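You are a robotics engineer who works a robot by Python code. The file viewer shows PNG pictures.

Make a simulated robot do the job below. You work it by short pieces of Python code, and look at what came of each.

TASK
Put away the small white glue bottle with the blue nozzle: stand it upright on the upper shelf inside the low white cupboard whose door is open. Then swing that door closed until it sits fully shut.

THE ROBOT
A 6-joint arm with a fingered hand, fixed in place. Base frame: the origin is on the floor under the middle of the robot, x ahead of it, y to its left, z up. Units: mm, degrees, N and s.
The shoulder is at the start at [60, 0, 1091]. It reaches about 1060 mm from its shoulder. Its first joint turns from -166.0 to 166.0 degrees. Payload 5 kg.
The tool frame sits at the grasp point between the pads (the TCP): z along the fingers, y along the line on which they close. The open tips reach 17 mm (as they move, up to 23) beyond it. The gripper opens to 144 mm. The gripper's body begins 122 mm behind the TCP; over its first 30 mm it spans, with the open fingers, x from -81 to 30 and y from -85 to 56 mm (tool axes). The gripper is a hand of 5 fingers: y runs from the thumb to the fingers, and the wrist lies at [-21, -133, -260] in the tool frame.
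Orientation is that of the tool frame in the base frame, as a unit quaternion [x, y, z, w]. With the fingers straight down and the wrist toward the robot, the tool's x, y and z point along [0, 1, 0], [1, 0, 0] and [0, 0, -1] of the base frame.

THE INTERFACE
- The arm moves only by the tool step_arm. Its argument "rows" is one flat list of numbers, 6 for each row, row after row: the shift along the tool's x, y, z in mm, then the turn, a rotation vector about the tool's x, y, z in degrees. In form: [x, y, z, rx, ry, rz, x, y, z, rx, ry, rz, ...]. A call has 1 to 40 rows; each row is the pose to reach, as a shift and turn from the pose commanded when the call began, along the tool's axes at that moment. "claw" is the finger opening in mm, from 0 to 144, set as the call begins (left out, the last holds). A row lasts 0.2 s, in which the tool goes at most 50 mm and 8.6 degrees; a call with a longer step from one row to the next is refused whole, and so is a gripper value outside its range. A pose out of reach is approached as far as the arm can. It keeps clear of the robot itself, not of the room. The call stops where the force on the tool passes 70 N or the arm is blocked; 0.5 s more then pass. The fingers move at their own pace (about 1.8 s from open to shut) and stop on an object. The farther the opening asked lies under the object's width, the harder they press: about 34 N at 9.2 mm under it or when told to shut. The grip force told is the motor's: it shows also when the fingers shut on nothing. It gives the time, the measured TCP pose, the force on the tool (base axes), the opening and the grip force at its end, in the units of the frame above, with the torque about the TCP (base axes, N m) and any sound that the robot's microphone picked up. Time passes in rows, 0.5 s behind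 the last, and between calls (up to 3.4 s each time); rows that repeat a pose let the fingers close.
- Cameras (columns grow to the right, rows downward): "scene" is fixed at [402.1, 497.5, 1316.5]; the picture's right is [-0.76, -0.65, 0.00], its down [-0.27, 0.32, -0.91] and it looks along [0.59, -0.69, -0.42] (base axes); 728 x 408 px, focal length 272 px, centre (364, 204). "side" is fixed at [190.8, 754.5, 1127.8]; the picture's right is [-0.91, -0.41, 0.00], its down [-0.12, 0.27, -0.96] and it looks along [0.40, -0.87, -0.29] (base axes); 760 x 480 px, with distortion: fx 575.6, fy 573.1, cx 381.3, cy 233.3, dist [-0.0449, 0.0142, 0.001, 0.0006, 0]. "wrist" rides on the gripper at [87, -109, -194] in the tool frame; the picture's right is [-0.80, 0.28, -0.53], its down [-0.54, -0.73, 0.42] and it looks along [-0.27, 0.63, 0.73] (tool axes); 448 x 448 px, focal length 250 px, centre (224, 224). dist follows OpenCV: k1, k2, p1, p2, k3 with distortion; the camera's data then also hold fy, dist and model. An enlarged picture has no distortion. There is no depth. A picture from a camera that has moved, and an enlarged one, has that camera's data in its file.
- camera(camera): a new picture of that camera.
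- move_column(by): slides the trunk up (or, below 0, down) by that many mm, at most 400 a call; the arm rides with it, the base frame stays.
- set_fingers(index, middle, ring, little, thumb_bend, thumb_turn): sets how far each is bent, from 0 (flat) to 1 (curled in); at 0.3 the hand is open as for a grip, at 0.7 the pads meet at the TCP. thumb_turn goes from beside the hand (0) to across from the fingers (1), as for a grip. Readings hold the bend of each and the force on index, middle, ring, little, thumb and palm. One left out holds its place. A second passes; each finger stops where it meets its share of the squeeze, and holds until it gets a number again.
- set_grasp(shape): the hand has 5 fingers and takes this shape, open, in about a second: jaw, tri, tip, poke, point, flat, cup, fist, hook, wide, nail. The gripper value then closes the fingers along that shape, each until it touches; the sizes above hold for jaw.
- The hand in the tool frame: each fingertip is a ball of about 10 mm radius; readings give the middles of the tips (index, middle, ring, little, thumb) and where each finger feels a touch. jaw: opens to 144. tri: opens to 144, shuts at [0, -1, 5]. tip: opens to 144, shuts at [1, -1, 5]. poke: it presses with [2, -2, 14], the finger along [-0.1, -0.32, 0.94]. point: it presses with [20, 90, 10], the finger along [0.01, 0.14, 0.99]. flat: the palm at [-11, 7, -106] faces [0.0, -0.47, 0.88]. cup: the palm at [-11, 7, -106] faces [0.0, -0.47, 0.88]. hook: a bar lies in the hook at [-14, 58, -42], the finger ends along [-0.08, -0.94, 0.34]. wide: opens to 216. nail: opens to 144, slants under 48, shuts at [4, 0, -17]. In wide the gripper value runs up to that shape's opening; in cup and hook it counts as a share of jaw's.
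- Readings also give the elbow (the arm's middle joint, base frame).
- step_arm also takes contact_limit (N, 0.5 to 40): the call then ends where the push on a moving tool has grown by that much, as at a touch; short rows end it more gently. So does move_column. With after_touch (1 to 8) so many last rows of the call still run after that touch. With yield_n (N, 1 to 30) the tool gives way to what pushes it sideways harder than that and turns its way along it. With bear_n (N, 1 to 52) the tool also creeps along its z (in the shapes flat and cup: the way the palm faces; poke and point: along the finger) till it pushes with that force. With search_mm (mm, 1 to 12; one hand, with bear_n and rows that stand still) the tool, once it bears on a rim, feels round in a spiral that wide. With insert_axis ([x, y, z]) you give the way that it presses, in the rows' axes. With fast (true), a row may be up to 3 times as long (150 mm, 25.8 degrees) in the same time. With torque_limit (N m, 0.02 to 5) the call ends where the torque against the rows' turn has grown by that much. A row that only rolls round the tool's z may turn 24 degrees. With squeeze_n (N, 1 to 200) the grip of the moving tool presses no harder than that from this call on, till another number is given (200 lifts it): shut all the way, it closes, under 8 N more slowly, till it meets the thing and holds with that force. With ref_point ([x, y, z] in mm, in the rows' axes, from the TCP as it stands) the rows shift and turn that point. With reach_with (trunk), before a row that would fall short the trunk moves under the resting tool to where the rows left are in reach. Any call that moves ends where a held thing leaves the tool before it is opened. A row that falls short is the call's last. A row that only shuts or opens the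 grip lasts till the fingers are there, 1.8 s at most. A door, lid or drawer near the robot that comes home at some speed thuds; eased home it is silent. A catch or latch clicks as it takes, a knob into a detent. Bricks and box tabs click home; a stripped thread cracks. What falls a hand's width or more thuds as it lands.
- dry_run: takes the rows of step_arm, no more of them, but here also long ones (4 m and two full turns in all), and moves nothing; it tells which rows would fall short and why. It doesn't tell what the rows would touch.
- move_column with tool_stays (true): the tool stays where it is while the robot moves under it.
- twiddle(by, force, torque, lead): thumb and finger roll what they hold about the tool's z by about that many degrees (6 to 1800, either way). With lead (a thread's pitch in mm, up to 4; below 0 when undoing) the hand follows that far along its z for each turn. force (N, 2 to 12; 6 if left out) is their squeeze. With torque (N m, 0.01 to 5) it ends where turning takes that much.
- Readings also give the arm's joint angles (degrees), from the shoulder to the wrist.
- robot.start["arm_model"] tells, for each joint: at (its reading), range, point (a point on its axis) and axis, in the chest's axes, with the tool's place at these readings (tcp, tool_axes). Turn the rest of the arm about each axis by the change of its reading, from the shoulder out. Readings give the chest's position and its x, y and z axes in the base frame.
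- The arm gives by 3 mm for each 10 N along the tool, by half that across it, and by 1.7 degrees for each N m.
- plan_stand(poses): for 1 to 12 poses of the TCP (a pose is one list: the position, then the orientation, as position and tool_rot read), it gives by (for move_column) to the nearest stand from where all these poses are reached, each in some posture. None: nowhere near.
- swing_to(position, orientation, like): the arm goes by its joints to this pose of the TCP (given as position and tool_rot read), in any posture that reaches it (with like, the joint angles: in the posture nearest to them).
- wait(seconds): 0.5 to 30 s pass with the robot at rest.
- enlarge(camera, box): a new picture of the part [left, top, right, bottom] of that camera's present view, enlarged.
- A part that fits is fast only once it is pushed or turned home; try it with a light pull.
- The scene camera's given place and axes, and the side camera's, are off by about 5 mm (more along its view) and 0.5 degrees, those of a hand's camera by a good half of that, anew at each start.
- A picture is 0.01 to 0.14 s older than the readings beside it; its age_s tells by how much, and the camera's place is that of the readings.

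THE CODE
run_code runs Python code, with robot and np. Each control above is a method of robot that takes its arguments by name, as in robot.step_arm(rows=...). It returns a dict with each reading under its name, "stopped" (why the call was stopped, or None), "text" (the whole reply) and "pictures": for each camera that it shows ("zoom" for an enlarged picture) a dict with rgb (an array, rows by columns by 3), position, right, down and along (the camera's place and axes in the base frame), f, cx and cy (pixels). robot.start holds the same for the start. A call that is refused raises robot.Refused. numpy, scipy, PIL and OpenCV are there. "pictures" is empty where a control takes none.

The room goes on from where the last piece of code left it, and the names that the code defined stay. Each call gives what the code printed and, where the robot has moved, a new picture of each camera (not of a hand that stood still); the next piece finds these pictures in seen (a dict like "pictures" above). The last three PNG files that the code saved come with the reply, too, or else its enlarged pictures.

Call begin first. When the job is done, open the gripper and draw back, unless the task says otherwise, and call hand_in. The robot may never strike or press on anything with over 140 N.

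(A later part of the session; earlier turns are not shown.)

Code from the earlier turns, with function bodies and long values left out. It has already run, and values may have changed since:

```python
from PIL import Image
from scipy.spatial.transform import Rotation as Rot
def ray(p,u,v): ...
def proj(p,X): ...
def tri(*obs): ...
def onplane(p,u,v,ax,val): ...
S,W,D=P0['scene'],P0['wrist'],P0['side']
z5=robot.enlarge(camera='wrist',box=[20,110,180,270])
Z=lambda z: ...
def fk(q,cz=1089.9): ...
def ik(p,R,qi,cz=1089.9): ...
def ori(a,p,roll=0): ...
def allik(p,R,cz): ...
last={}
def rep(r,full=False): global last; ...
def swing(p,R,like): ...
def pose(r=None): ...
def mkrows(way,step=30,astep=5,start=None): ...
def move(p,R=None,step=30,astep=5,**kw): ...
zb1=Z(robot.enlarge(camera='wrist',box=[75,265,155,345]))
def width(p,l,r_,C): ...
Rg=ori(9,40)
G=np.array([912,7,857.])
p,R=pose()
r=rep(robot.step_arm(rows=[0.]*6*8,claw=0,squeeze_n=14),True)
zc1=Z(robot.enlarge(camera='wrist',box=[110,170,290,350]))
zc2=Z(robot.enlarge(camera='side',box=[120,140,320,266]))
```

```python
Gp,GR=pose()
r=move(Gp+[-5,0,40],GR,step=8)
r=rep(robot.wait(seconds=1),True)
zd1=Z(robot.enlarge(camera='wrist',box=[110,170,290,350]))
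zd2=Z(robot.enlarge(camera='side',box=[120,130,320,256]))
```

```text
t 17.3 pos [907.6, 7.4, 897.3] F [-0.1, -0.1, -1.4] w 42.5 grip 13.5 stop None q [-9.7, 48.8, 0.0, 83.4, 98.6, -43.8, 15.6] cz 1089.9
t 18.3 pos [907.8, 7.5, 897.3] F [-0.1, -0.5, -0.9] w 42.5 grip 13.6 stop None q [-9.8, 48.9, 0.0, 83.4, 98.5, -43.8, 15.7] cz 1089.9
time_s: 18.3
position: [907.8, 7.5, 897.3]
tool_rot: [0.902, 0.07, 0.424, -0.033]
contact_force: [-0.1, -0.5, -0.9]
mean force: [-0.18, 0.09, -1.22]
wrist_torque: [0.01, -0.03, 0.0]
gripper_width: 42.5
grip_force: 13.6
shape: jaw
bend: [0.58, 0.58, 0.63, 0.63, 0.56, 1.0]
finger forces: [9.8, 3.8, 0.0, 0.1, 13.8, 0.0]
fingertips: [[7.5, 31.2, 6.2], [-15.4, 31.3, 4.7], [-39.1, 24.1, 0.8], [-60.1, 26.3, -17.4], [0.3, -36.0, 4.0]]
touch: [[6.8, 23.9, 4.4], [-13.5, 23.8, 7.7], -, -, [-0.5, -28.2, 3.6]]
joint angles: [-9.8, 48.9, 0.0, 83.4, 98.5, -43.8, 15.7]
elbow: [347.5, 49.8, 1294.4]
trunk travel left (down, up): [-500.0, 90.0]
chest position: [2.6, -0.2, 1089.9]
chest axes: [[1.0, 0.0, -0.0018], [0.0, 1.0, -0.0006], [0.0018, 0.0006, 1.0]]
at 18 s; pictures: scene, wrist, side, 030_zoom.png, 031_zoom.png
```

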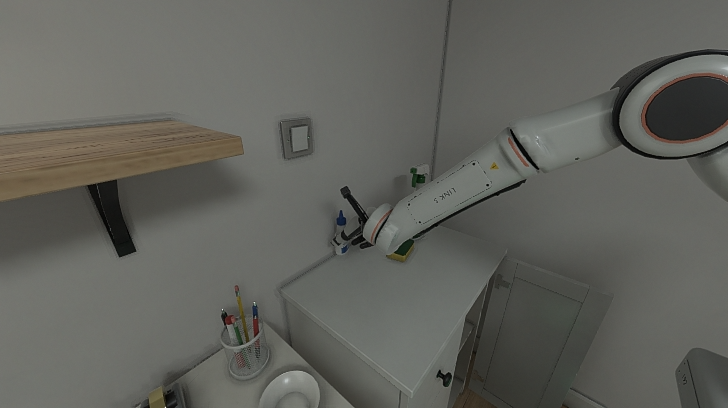

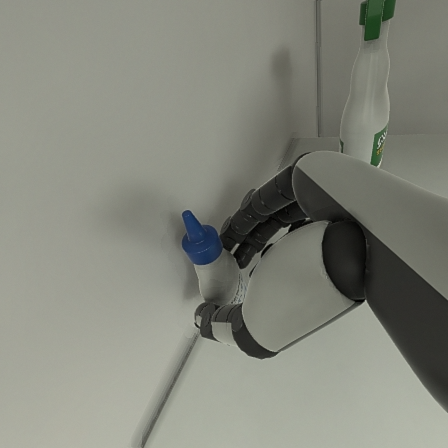

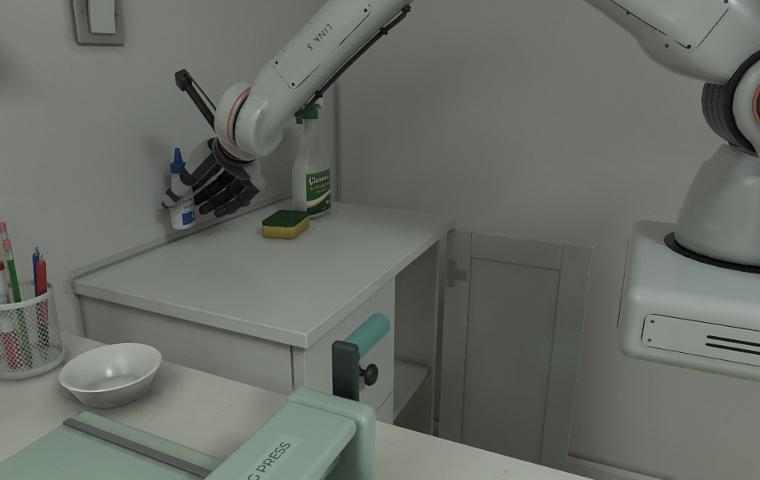

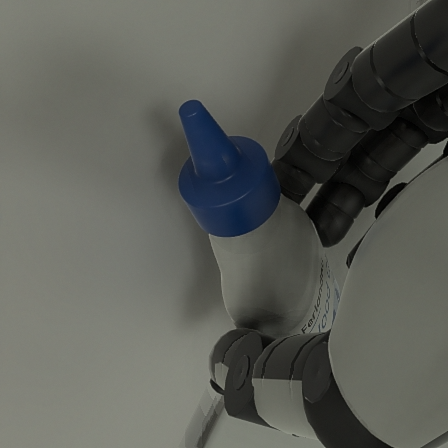

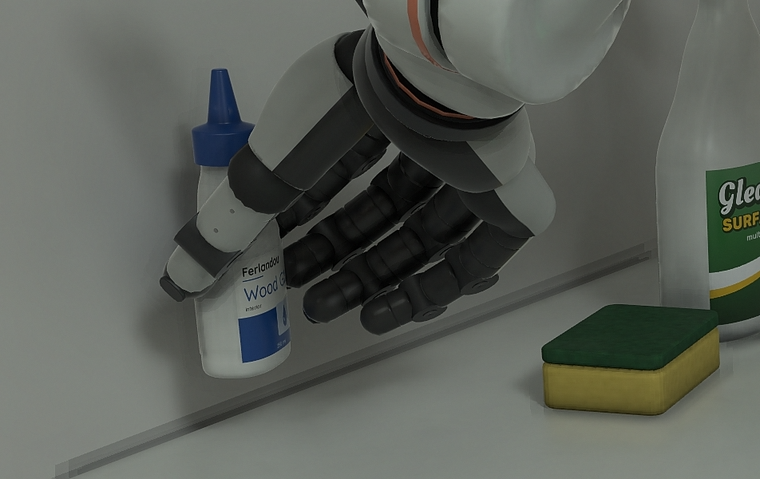

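```python
print('box near corner',onplane(D,640,268,2,905))
HB=np.array([[9,41,15],[-16,41,15],[-40,35,10],[-68,35,-15],[-82,56,-80],[-82,40,-120],[20,60,-60],[20,60,-100],[0,-45,14],[10,-80,-60],[20,-85,-130],[87,-109,-194],[105,-120,-200]],float)
def show(p,R,cz,qi):
    q,e=ik(np.array(p,float),R,qi,cz);_,_,pts=fk(q,cz);H=HB@R.T+p
    print(p,cz,'q',q,'e',round(e,1),'elb',pts[3],'wr',pts[5],'H',H.min(0),H.max(0))
    return q
q=last['joint angles']
for p,a,cz in [([700,0,930],9,1090),([620,-100,930],20,1090),([540,-180,930],30,1090),([485,-205,900],35,1090),([485,-205,800],32,1090),([485,-205,700],30,1090),([485,-205,600],25,1090),([485,-215,530],20,1090),([485,-215,530],20,900),([485,-215,530],20,850),([570,-225,520],20,900),([660,-225,505],20,1090),([660,-225,505],20,900),([660,-225,505],20,800)]:
    q=show(p,ori(a,40),cz,q)
```

```text
box near corner [176.5  90.5 905. ]
[700, 0, 930] 1090 q [-13.5  21.5   0.  125.7  86.3 -49.6  39.1] e 0.0 elb [ 220.7   39.  1404.9] wr [ 468.7   98.4 1081. ] H [563.4 -73.1 887.6] [ 723.5  105.1 1139. ]
[620, -100, 930] 1090 q [  8.5  10.3   0.  143.4  35.  -39.8  61. ] e 0.0 elb [ 159.4  -15.  1431.4] wr [ 374.2  -47.5 1081. ] H [ 495.6 -191.6  887.6] [ 650.3  -16.6 1139. ]
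[540, -180, 930] 1090 q [ 37.1   7.4   0.  147.  -24.6 -41.7  91.5] e 8.8 elb [ 126.2  -50.6 1436.1] wr [ 295.9 -179.5 1083.3] H [ 405.2 -287.   887.6] [ 575.5 -118.9 1139. ]
[485, -205, 900] 1090 q [ 51.9  13.6   0.  147.  -41.4 -53.6  96.9] e 11.7 elb [ 133.8  -95.2 1425. ] wr [ 240.8 -232.  1051.2] H [ 346.  -320.7  857.6] [ 522.7 -155.9 1109. ]
[485, -205, 800] 1090 q [ 49.5  34.1   0.  146.1 -17.8 -69.6  82.3] e 0.0 elb [ 208.9 -175.4 1361.4] wr [ 233.6 -204.8  951. ] H [ 348.6 -315.6  757.6] [ 521.4 -148.7 1009. ]
[485, -205, 700] 1090 q [ 48.2  55.2   0.  137.3  -6.8 -82.6  79.6] e 0.0 elb [ 267.5 -233.3 1260.1] wr [ 233.8 -196.   851. ] H [ 350.2 -312.   657.6] [ 520.5 -143.9  909. ]
[485, -205, 600] 1090 q [ 44.5  74.    0.  125.9   5.8 -92.5  82.3] e 0.0 elb [ 309.2 -246.2 1150.1] wr [ 235.5 -174.1  751. ] H [ 354.9 -303.9  557.6] [ 518.  -132.5  809. ]
[485, -215, 530] 1090 q [ 42.   85.8   0.  115.6  13.6 -95.4  85.7] e 0.0 elb [ 323.6 -238.  1077.3] wr [ 239.2 -162.5  681. ] H [ 360.6 -306.6  487.6] [ 515.3 -131.6  739. ]
[485, -215, 530] 900 q [ 42.   51.7   0.  142.1   9.2 -85.9  83.9] e 0.0 elb [ 283.5 -202.  1088.9] wr [ 239.2 -162.5  681. ] H [ 360.6 -306.6  487.6] [ 515.3 -131.6  739. ]
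[485, -215, 530] 850 q [ 42.1  40.9   0.  147.    5.8 -78.8  83. ] e 1.4 elb [ 253.  -175.2 1092. ] wr [ 239.8 -163.7  680.2] H [ 360.6 -306.6  487.6] [ 515.3 -131.6  739. ]
[570, -225, 520] 900 q [ 33.   52.8   0.  131.2  12.6 -74.3  83.4] e 0.0 elb [ 315.3 -166.3 1083.1] wr [ 324.2 -172.5  671. ] H [ 445.6 -316.6  477.6] [ 600.3 -141.6  729. ]
[660, -225, 505] 1090 q [ 25.8  87.6   0.   92.4  17.8 -69.4  82.4] e 0.0 elb [ 378.7 -155.  1066.3] wr [ 414.2 -172.5  656. ] H [ 535.6 -316.6  462.6] [ 690.3 -141.6  714. ]
[660, -225, 505] 900 q [ 25.9  56.9   0.  117.8  15.6 -63.   80.5] e 0.0 elb [ 344.9 -138.6 1060.9] wr [ 414.2 -172.5  656. ] H [ 535.6 -316.6  462.6] [ 690.3 -141.6  714. ]
[660, -225, 505] 800 q [ 25.9  40.3   0.  125.9  12.3 -52.8  77.7] e 0.0 elb [ 291.7 -112.7 1045. ] wr [ 414.2 -172.5  656. ] H [ 535.6 -316.6  462.6] [ 690.3 -141.6  714. ]
at 18 s; pictures: none, as the robot has not moved
```

```python
r=move([780,5,920],ori(9,40),step=20)
r=rep(robot.move_column(by=80))
cz=r['chest position'][2];q=r['joint angles']
way=[([700,0,930],ori(9,40)),([620,-100,915],ori(20,40)),([540,-185,900],ori(30,40)),([482,-210,885],ori(33,40))]
for p,R in way: q=show(p,R,cz,q)
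rows=mkrows(way,step=20,astep=3)
print(len(rows)//6,robot.dry_run(rows=rows)['text'])
```

```text
t 20.1 pos [781.0, 4.8, 920.2] F [-0.8, 0.6, -1.4] w 42.5 grip 13.7 stop None q [-11.6, 31.1, 0.0, 111.4, 88.5, -46.5, 31.6] cz 1089.9
t 21.6 pos [779.3, 3.5, 998.6] F [0.2, -0.2, -1.7] w 42.5 grip 14.2 stop None q [-11.6, 30.7, 0.0, 111.3, 89.1, -46.4, 30.9] cz 1167.3
[700, 0, 930] 1167.3 q [-13.6  32.9   0.  124.1  78.2 -53.8  53.3] e 0.0 elb [ 277.7   52.7 1443.4] wr [ 468.7   98.4 1081. ] H [563.4 -73.1 887.6] [ 723.5  105.1 1139. ]
[620, -100, 915] 1167.3 q [  8.5  28.1   0.  140.8  33.5 -56.6  74.3] e 0.0 elb [ 258.1  -29.7 1461.1] wr [ 374.2  -47.5 1066. ] H [ 495.6 -191.6  872.6] [ 650.3  -16.6 1124. ]
[540, -185, 900] 1167.3 q [ 37.4  29.7   0.  144.6  -7.4 -63.1  83.1] e 0.0 elb [ 225.5 -127.2 1455.4] wr [ 288.8 -176.  1051. ] H [ 405.2 -292.   857.6] [ 575.5 -123.9 1109. ]
[482, -210, 885] 1167.3 q [ 51.3  32.5   0.  145.8 -21.8 -67.9  83.1] e 0.0 elb [ 198.7 -173.9 1445. ] wr [ 230.7 -214.1 1036. ] H [ 344.8 -322.3  842.6] [ 518.8 -156.  1094. ]
23 every row is in reach
fingertips at the last pose, as now bent (base frame): [[507.0, -229.0, 887.0], [494.0, -237.0, 870.0], [474.0, -242.0, 855.0], [453.0, -259.0, 850.0], [465.0, -176.0, 882.0]]
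at 22 s; pictures: scene, wrist, side
```

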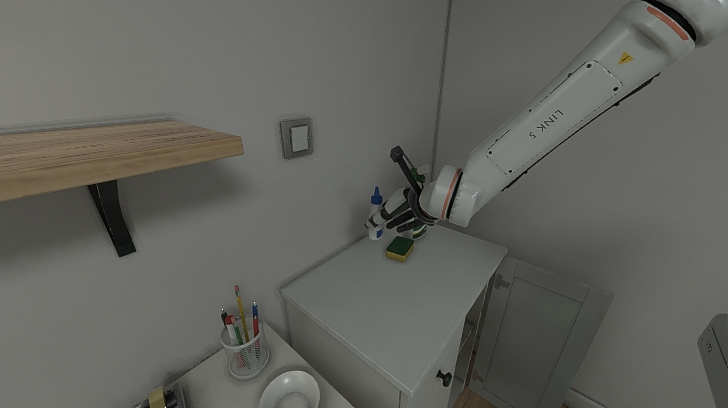

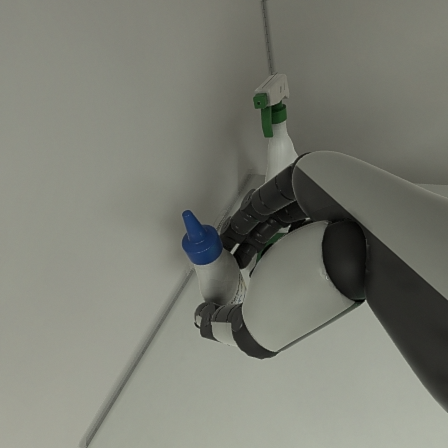

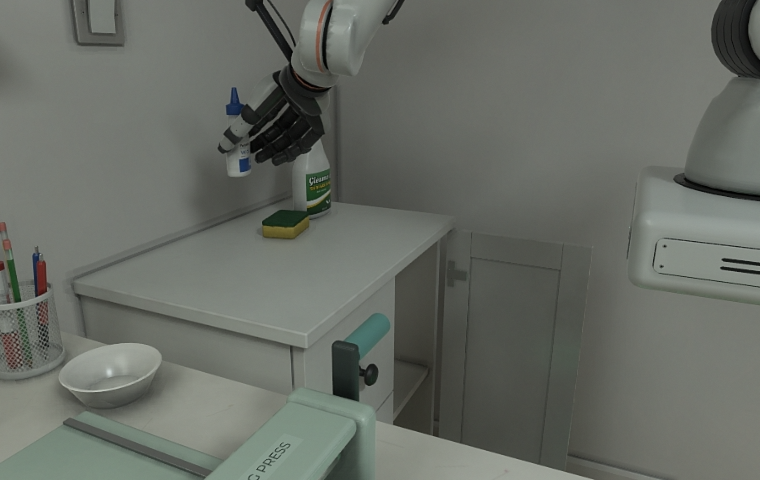

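```python
r=rep(robot.step_arm(rows=rows))
print(r['finger forces'],r['touch'])
```

```text
t 26.7 pos [481.0, -210.2, 885.2] F [0.8, -0.1, -1.7] w 42.8 grip 14.0 stop None q [51.3, 32.7, 0.0, 146.3, -20.6, -69.1, 83.0] cz 1167.9
[9.7, 3.9, 0.0, 0.0, 13.4, 0.0] [[7.7, 23.6, 3.8], [-14.7, 24.2, 7.0], None, None, [-1.3, -26.5, 2.6]]
at 27 s; pictures: scene, wrist, side
```

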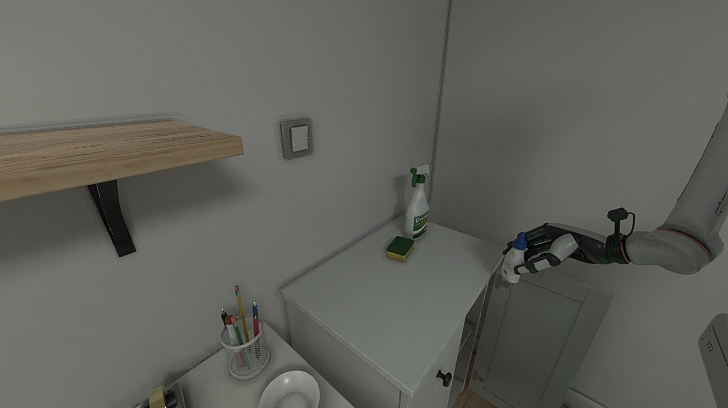

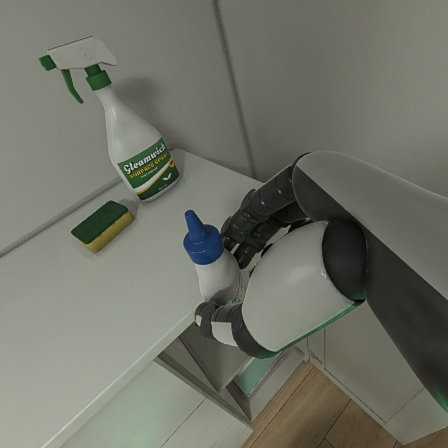

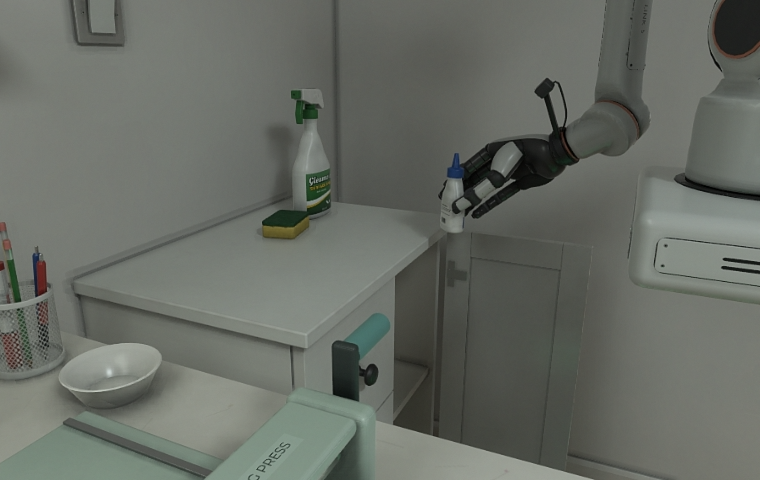

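```python
W3=seen['wrist']
ze=Z(robot.enlarge(camera='wrist',box=[130,288,290,448]))
print(onplane(W3,42,447,2,800),onplane(W3,192,313,2,800))
for X in ([540,-100,800],[540,-100,778],[560,-100,778],[575,-100,445],[560,-100,90],[560,-360,90]): print(X,proj(ze,X))
```

```text
[536.7  23.9 800. ] [ 533.3 -169.6  800. ]
[540, -100, 800] [ 37.  177.3]
[540, -100, 778] [ 61.2 194.8]
[560, -100, 778] [ 42.6 161.8]
[575, -100, 445] [236.3 301.2]
[560, -100, 90] [337.9 386.4]
[560, -360, 90] [484.7 206.5]
at 27 s; pictures: 039_zoom.png
```

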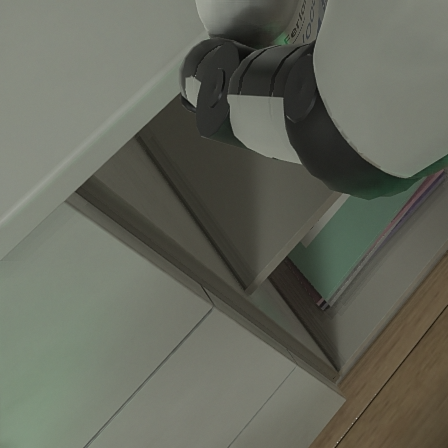

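```python
print('shelf FL top',tri((ze,247,291),(a,93,248)))
print('floor FL',tri((ze,339,377),(a,76,370)))
print('drawer edge',tri((ze,213,307),(a,63,205)))
r=move([478,-213,730],ori(30,40),step=10,contact_limit=5)
print(r['finger forces'])
```

```text
Traceback (most recent call last):
  File "code20", line 2, in <module>
    print('shelf FL top',tri((ze,247,291),(a,93,248)))
                         ~~~^^^^^^^^^^^^^^^^^^^^^^^^^
  File "code2", line 27, in tri
    o,d=ray(p,u,v);M=np.eye(3)-np.outer(d,d);A+=M;b+=M@o;R.append((o,M))
        ~~~^^^^^^^
  File "code2", line 8, in ray
    f=p['f'];fy=p.get('fy',f)
      ~^^^^^
TypeError: 'int' object is not subscriptable
at 27 s; pictures: none, as the robot has not moved
```

```python
za=Z(z5)
print('shelf FL top',tri((ze,247,291),(za,93,248)))
print('floor FL',tri((ze,339,377),(za,76,370)))
print('drawer edge',tri((ze,213,307),(za,63,205)))
r=move([478,-213,730],ori(30,40),step=10,contact_limit=5)
print(r['finger forces'])
```

```text
shelf FL top (array([ 571.1, -111.1,  451.5]), [0.7, 0.7])
floor FL (array([ 560.8, -106.4,  101.4]), [2.1, 2.1])
drawer edge (array([542.2, -98. , 558. ]), [0.1, 0.1])
t 33.9 pos [478.9, -210.9, 727.9] F [0.2, 0.1, -1.9] w 42.2 grip 13.5 stop None q [50.5, 64.3, 0.0, 131.4, -7.2, -85.6, 78.4] cz 1167.9
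[9.4, 4.0, 0.0, 0.0, 13.4, 0.0]
at 34 s; pictures: scene, wrist, side
```

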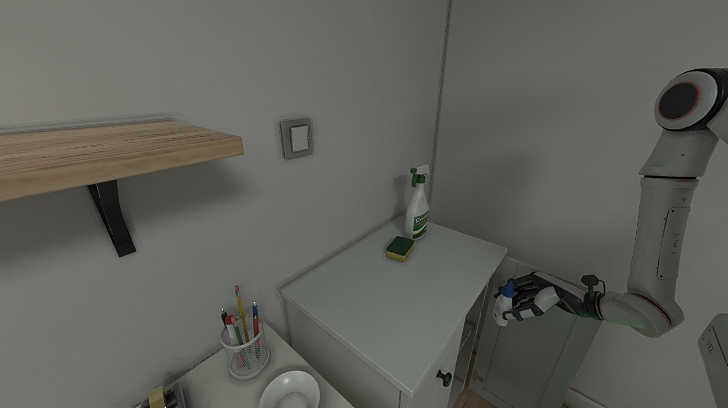

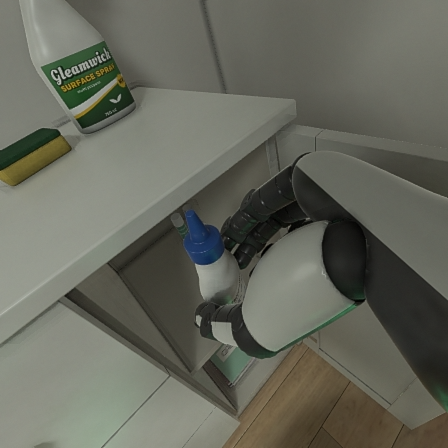

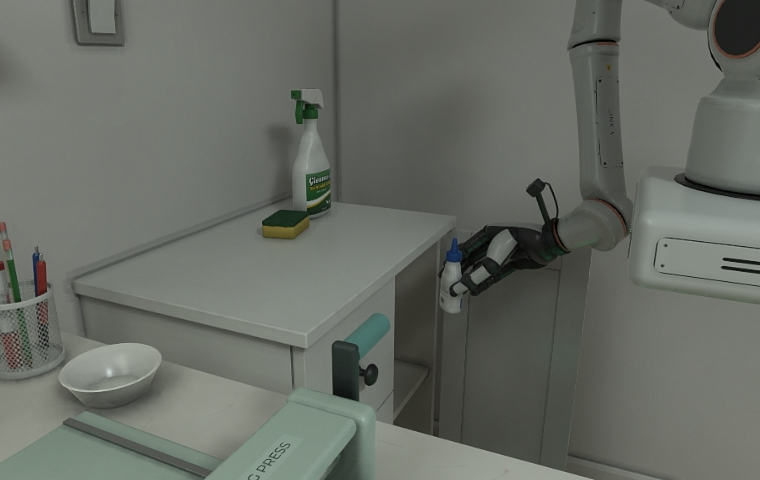

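```python
W4=seen['wrist']
r=rep(robot.move_column(by=-180,contact_limit=6))
print(r['finger forces'])
zf=Z(robot.enlarge(camera='wrist',box=[40,60,300,320]))
```

```text
t 45.6 pos [478.4, -210.7, 549.9] F [-0.2, -0.6, -2.6] w 41.8 grip 14.0 stop None q [50.4, 65.1, 0.0, 130.9, -6.9, -85.9, 78.4] cz 992.0
[9.9, 4.0, 0.0, 0.0, 13.3, 0.1]
at 46 s; pictures: scene, wrist, side, 043_zoom.png
```

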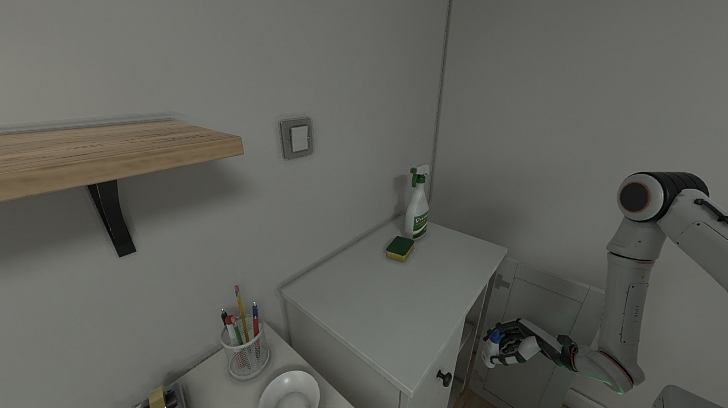

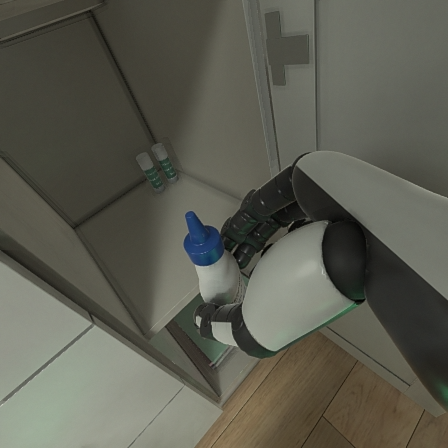

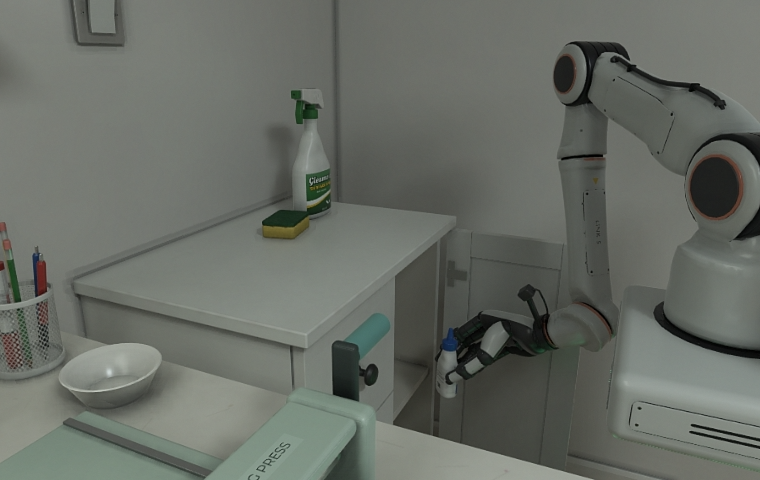

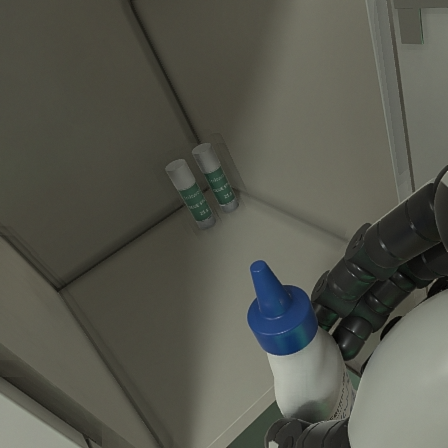

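```python
W5=seen['wrist']
print('shelf FL',tri((W5,148,339),(W4,191,373),(ze,247,291),(za,93,248)))
print('shelf BL',tri((W5,75,228),(W4,118,270)),onplane(W5,75,228,2,450))
print('sticks',onplane(zf,206,225,2,450),onplane(zf,229,208,2,450))
print('right wall line',onplane(zf,245,195,2,450),onplane(zf,347,240,2,450))
print('top underside',onplane(W5,0,40,0,560),onplane(W5,100,5,0,560))
print('top front far corner',tri((W4,296,100),(W,171,206),(D,456,216)))
cz=last['chest position'][2];q=last['joint angles']
for p,az in [([540,-222,540],22),([600,-225,530],18),([655,-225,525],18),([655,-225,506],18)]:
    q=show(p,ori(az,40),cz,q)
```

```text
shelf FL (array([ 580.6, -107.9,  425.8]), [4.3, 2.4, 1.4, 5.1])
shelf BL (array([ 956.2, -113.5,  427.1]), [1.6, 1.6]) [ 911.5 -115.6  450. ]
sticks [ 833.3 -301.1  450. ] [ 834.4 -340.5  450. ]
right wall line [ 837.7 -370.9  450. ] [ 641.3 -374.1  450. ]
top underside [ 560.  -185.9  750.7] [ 560.  -250.5  750.5]
top front far corner (array([ 535.8, -404.8,  801.4]), [5.7, 3.0, 6.1])
[540, -222, 540] 992.0 q [ 37.3  66.    0.  125.9  10.7 -83.7  84.2] e 0.0 elb [ 328.9 -205.4 1100.7] wr [ 292.5 -178.1  691. ] H [ 413.2 -316.6  497.6] [ 571.4 -142.8  749. ]
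[600, -225, 530] 992.0 q [ 28.8  67.2   0.  118.5  19.3 -76.5  84.5] e 0.0 elb [ 358.2 -164.7 1093.2] wr [ 356.2 -164.   681. ] H [ 474.8 -313.5  487.6] [ 629.1 -137.4  739. ]
[655, -225, 525] 992.0 q [ 24.9  68.5   0.  110.8  20.4 -68.5  82. ] e 0.0 elb [ 370.6 -144.7 1085.8] wr [ 411.2 -164.   676. ] H [ 529.8 -313.5  482.6] [ 684.1 -137.4  734. ]
[655, -225, 506] 992.0 q [ 24.9  71.5   0.  108.3  20.6 -69.3  82.3] e 0.0 elb [ 374.7 -146.6 1067.2] wr [ 411.2 -164.   657. ] H [ 529.8 -313.5  463.6] [ 684.1 -137.4  715. ]
at 46 s; pictures: none, as the robot has not moved
```

```python
way=[([540,-222,535],ori(22,40)),([600,-228,524],ori(18,40)),([660,-230,521],ori(18,40))]
rows=mkrows(way,step=10,astep=2)
print(robot.dry_run(rows=rows)['text'])
r=rep(robot.step_arm(rows=rows,contact_limit=4))
print(r['finger forces'])
zg=Z(robot.enlarge(camera='side',box=[340,220,640,440]))
```

```text
every row is in reach
fingertips at the last pose, as now bent (base frame): [[679.0, -255.0, 523.0], [664.0, -260.0, 506.0], [644.0, -260.0, 490.0], [619.0, -271.0, 486.0], [652.0, -194.0, 517.0]]
t 53.5 pos [658.4, -229.0, 519.6] F [-0.5, 0.4, -1.4] w 41.1 grip 13.8 stop None q [25.7, 69.3, 0.0, 109.3, 18.7, -67.7, 82.0] cz 991.6
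[9.7, 3.9, 0.0, 0.0, 12.8, 0.0]
at 53 s; pictures: scene, wrist, side, 047_zoom.png
```

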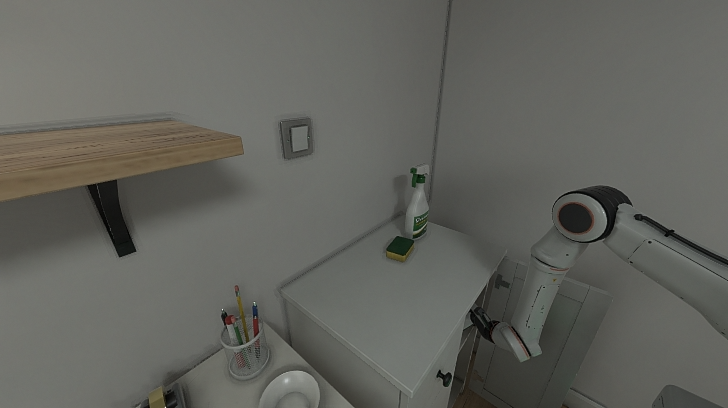

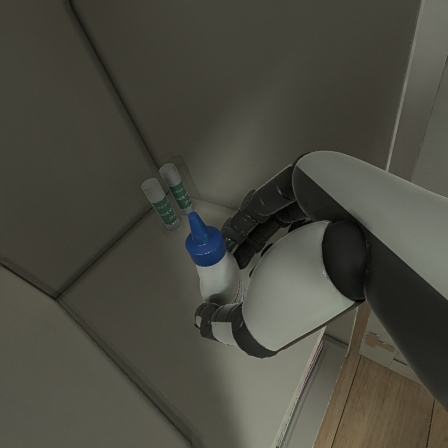

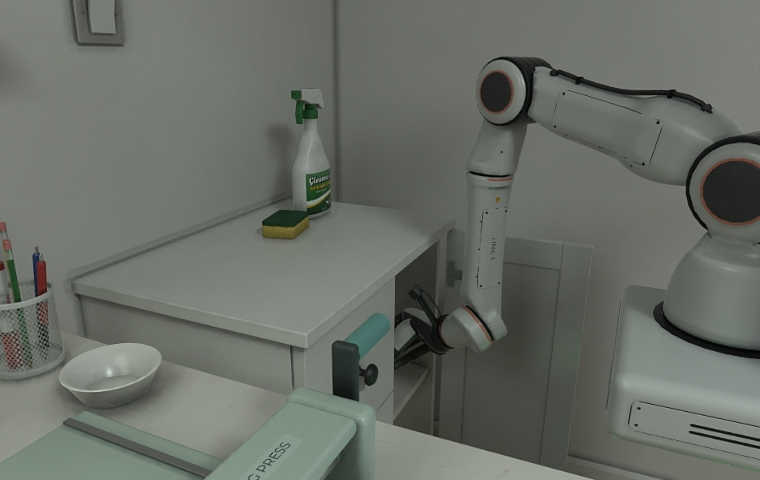

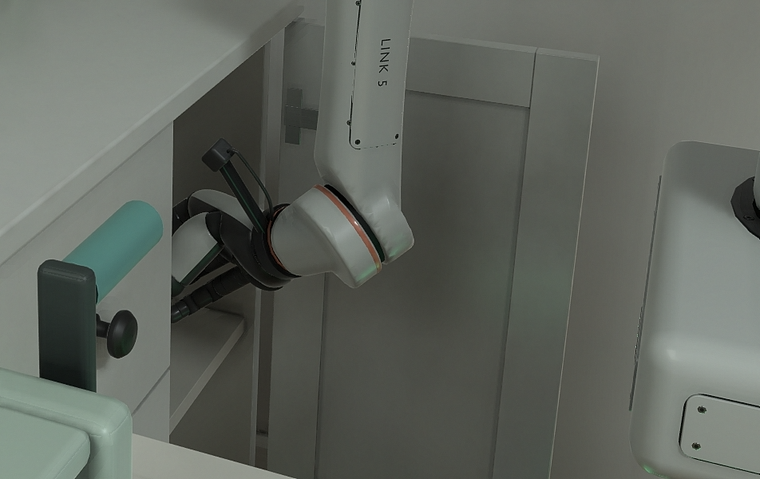

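```python
W6=seen['wrist']
zh=Z(robot.enlarge(camera='wrist',box=[110,170,290,350]))
print('shelf BL',tri((W5,75,228),(W4,118,270),(W6,56,298)))
print('stick',tri((zf,206,225),(W6,171,227)))
print(last['touch'],last['fingertips'])
p,R=pose();print(Rot.from_matrix(R@GR.T).as_rotvec(degrees=True))
Image.fromarray(np.hstack([zd1['rgb'],zh['rgb']])).save('cmp.png')
```

```text
shelf BL (array([ 951.4, -112.1,  429.6]), [0.3, 3.6, 3.8])
stick (array([ 872.3, -310.9,  425.8]), [1.7, 1.7])
[[6.7, 23.9, 5.0], [-14.3, 23.7, 7.5], None, None, [-0.7, -28.4, 2.9]] [[7.9, 29.8, 6.3], [-15.2, 30.1, 5.7], [-39.1, 24.1, 0.8], [-60.1, 26.3, -17.4], [-0.1, -36.3, 5.2]]
[0.2 0.4 9.6]
at 53 s; pictures: cmp.png
```

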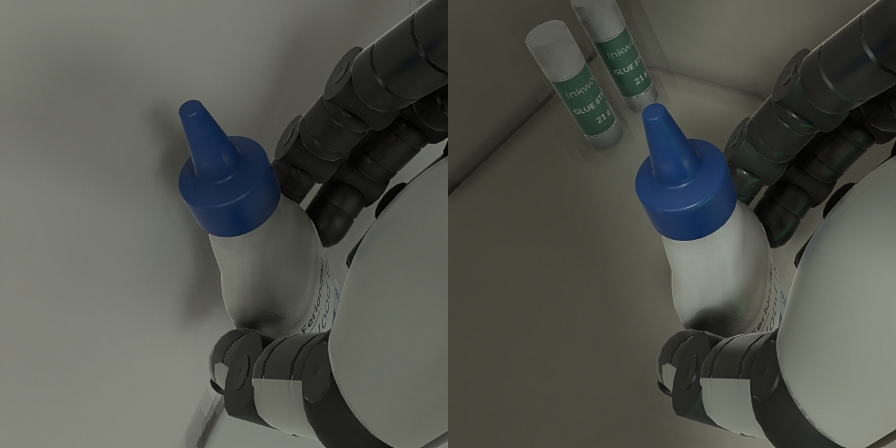

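```python
p,R=pose()
def tip_tool(z,u,v,p,R):
    o,d=ray(z,u,v);o=R.T@(o-p);d=R.T@d
    up=GR.T@np.array([0,0,1.]);t=(82-o@up)/(d@up);return GR@(o+t*d)
t0=tip_tool(zd1,190,108,np.array([907.8,7.5,897.3]),GR);t1=tip_tool(zh,206,111,p,R);print(t0,t1,t1-t0)
r=move([660,-230,500],ori(18,42.5),step=5,astep=1,contact_limit=3)
r=rep(robot.wait(seconds=0.6));print(r['mean force'])
```

```text
[ 1.3 -0.4 82. ] [-0.3 -0.6 82. ] [-1.6 -0.2  0. ]
t 54.7 pos [662.7, -229.2, 501.5] F [0.0, 0.0, -2.2] w 41.1 grip 14.7 stop None q [24.4, 71.1, 0.0, 107.0, 21.3, -65.0, 78.4] cz 991.5
t 55.3 pos [662.4, -229.2, 501.5] F [0.5, 0.4, -1.4] w 41.3 grip 14.6 stop None q [24.4, 71.0, 0.0, 107.0, 21.3, -64.9, 78.3] cz 991.5
[-0.19, -0.04, -1.35]
at 55 s; pictures: scene, wrist, side
```

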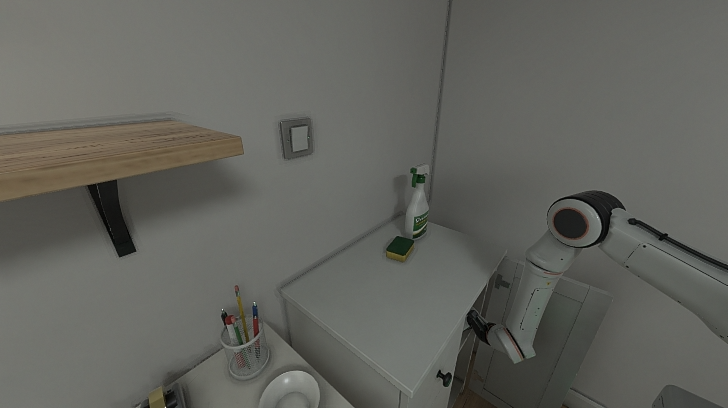

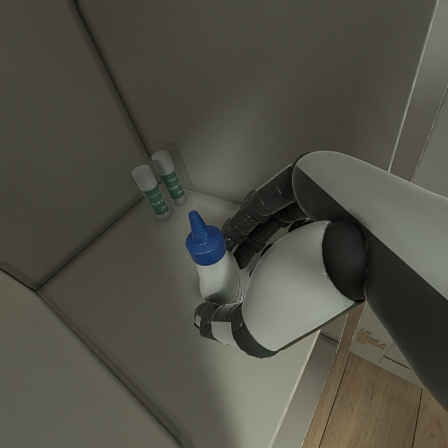

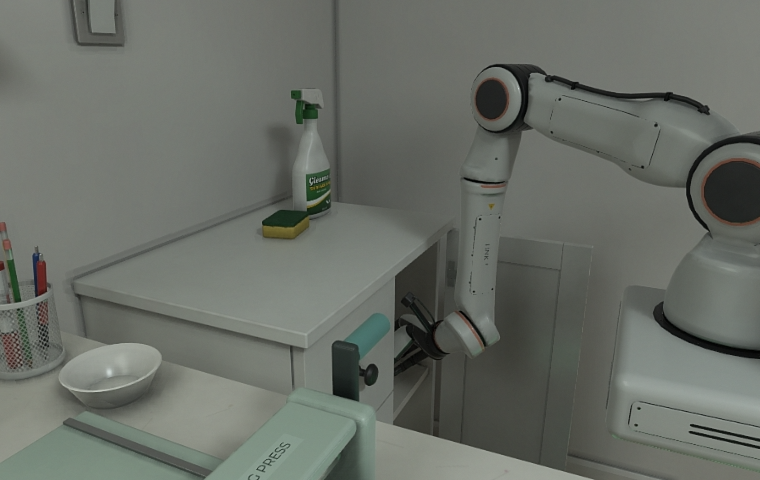

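```python
p,R=pose()
r=move(p+[0,0,-30],R,step=1,contact_limit=2.5)
r=rep(robot.wait(seconds=0.8));print(r['mean force'],r['finger forces'],r['wrist_torque'])
zh2=Z(robot.enlarge(camera='wrist',box=[110,170,290,350]))
```

```text
t 58.5 pos [661.6, -228.2, 489.7] F [0.1, -0.3, 1.3] w 40.7 grip 14.6 stop stopped in row 14: the force on the tool changed by as much as was asked; the commanded pose now lies on the row's line, as far along as the tool got q [24.3, 72.7, 0.0, 105.7, 21.5, -65.3, 78.5] cz 991.6
t 59.4 pos [660.8, -230.1, 490.5] F [0.2, 0.6, 1.4] w 41.0 grip 13.9 stop None q [24.4, 72.6, 0.0, 105.7, 21.3, -65.2, 78.5] cz 991.6
[0.61, 0.21, 1.09] [9.8, 3.9, 0.0, 0.0, 13.2, 0.0] [0.05, 0.05, -0.01]
at 59 s; pictures: scene, wrist, side, 055_zoom.png
```

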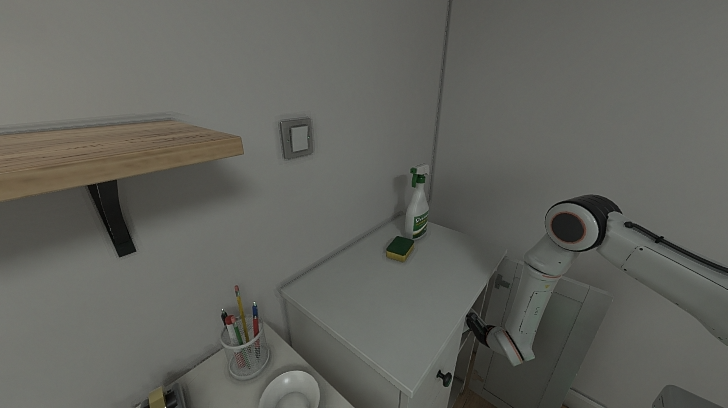

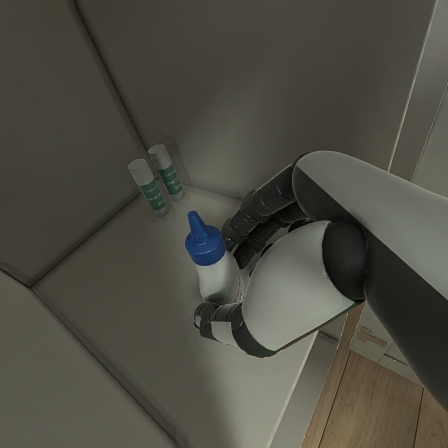

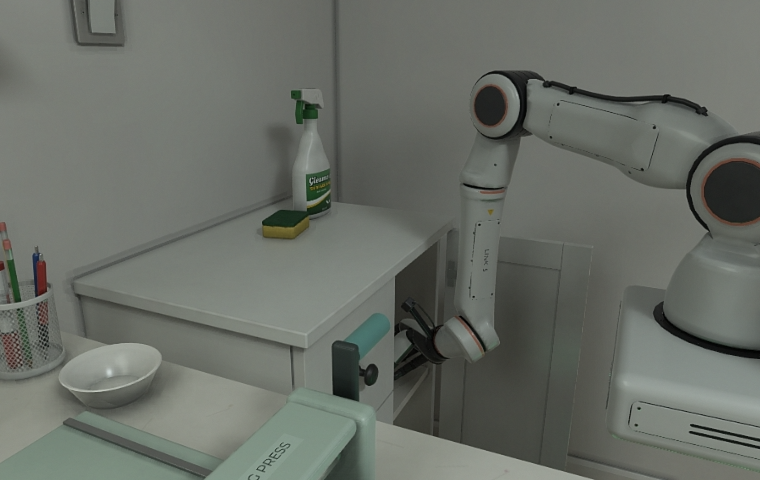

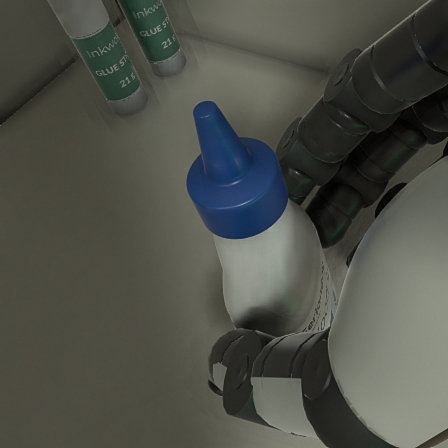

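```python
r=rep(robot.step_arm(rows=[0.]*6*4,claw=58));print(r['finger forces'])
r=rep(robot.step_arm(rows=[0.]*6*5,claw=92));print(r['finger forces'],r.get('mean force'))
zh3=Z(robot.enlarge(camera='wrist',box=[110,170,290,350]))
```

```text
t 61.1 pos [660.7, -229.6, 490.5] F [-0.6, 0.3, 1.1] w 58.8 grip 0.1 stop None q [24.4, 72.6, 0.0, 105.8, 21.5, -65.4, 78.5] cz 991.6
[0.0, 0.0, 0.0, 0.0, 0.1, 0.1]
t 63.0 pos [661.0, -229.6, 490.6] F [-0.7, 0.3, 1.2] w 91.3 grip 0.0 stop None q [24.4, 72.6, 0.0, 105.8, 21.5, -65.4, 78.5] cz 991.6
[0.0, 0.0, 0.0, 0.1, 0.0, 0.0] [0.0, 0.0, -0.16]
at 63 s; pictures: scene, wrist, side, 059_zoom.png
```

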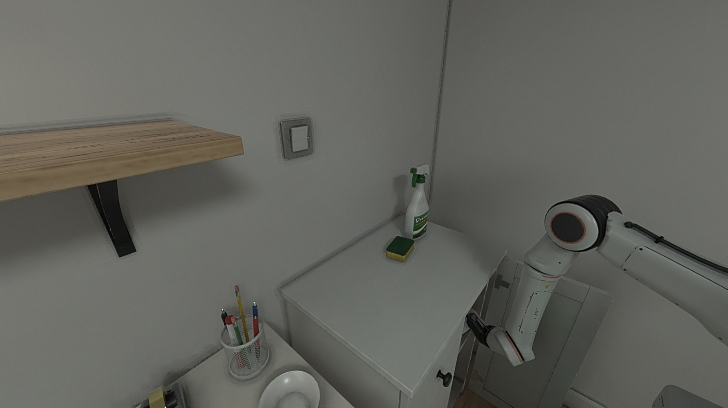

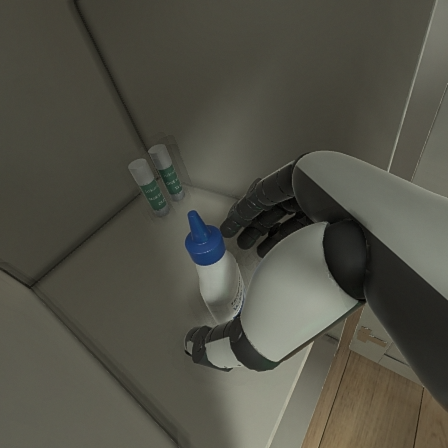

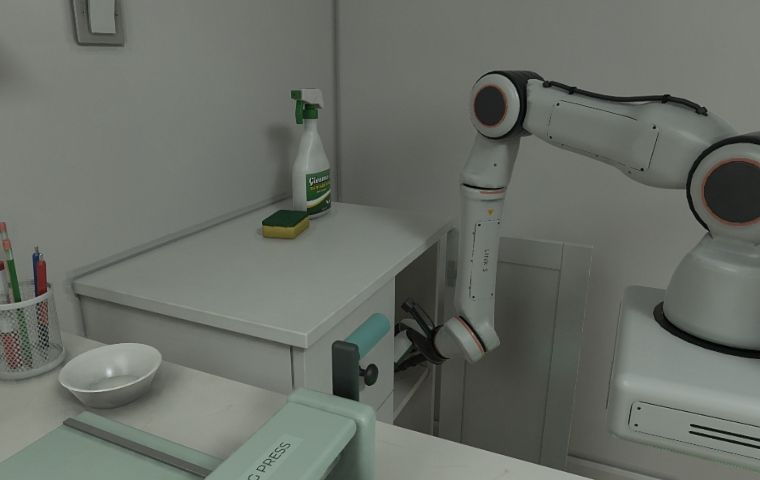

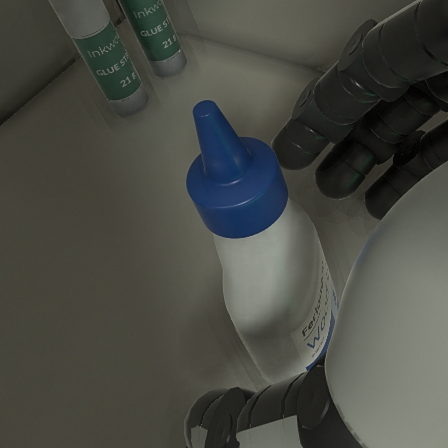

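```python
way=[([615,-240,510],ori(18,42.5)),([540,-228,530],ori(22,40)),([482,-213,555],ori(28,40))]
rows=mkrows(way,step=10,astep=2)
r=rep(robot.step_arm(rows=rows,contact_limit=4))
zi=Z(robot.enlarge(camera='wrist',box=[80,120,280,320]))
```

```text
t 71.2 pos [482.3, -213.8, 554.6] F [-0.9, -0.5, -0.3] w 91.3 grip 0.0 stop None q [48.7, 64.4, 0.0, 131.9, -2.8, -87.2, 79.5] cz 992.5
at 71 s; pictures: scene, wrist, side, 062_zoom.png
```

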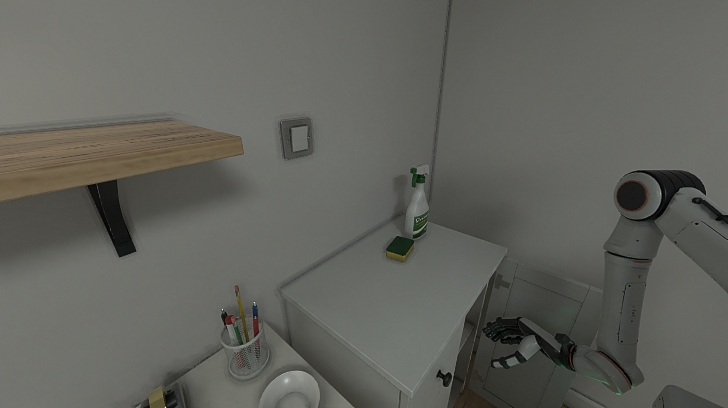

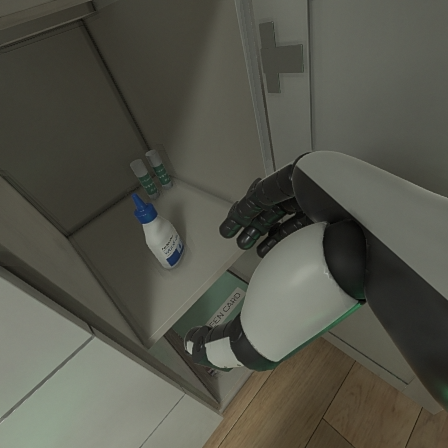

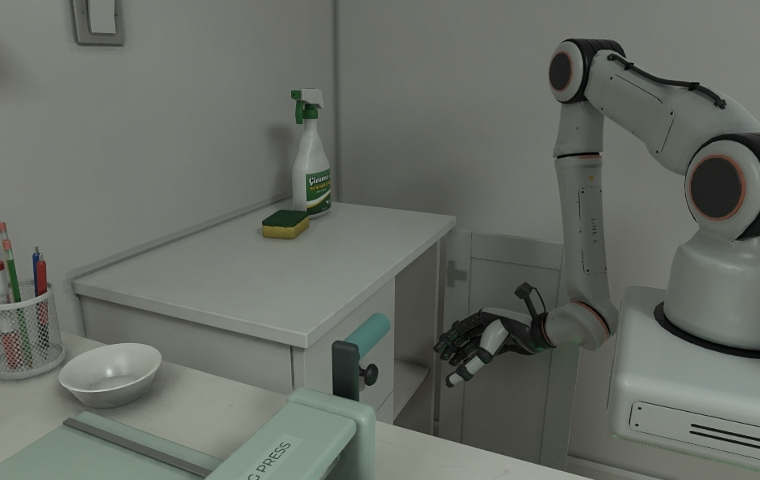

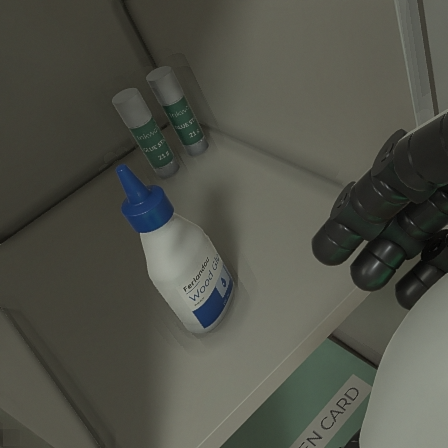

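```python
W7=seen['wrist']
print('tip',tri((zi,122,169),(zh3,205,108)),'base',onplane(zi,207,327,2,433))
r=move([474,-213,570],ori(30,40),step=5,claw=30)
r=rep(robot.step_arm(rows=[0.]*6*3))
r=rep(robot.move_column(by=178,contact_limit=6))
r=move([478,-213,875],ori(33,40),step=15,contact_limit=6)
```

```text
tip (array([ 659.1, -226.9,  578.3]), [0.2, 0.2]) base [ 655.1 -214.1  433. ]
t 72.5 pos [473.6, -212.0, 569.0] F [-0.2, 0.1, -0.3] w 34.8 grip 4.8 stop None q [51.6, 61.9, 0.0, 133.5, -8.2, -85.9, 78.4] cz 992.6
t 73.3 pos [473.6, -212.0, 568.9] F [-0.7, 0.3, -0.4] w 29.5 grip 0.1 stop None q [51.6, 62.0, 0.0, 133.4, -8.2, -85.9, 78.4] cz 992.6
t 84.8 pos [475.1, -214.4, 747.0] F [0.1, 0.3, 0.3] w 29.4 grip 0.0 stop None q [51.6, 61.9, 0.0, 133.4, -8.3, -85.7, 78.4] cz 1170.0
t 90.4 pos [477.5, -212.5, 875.8] F [0.0, -0.6, 0.6] w 29.4 grip 0.0 stop None q [52.2, 35.2, 0.0, 145.4, -20.8, -70.1, 82.0] cz 1170.0
at 90 s; pictures: scene, wrist, side
```

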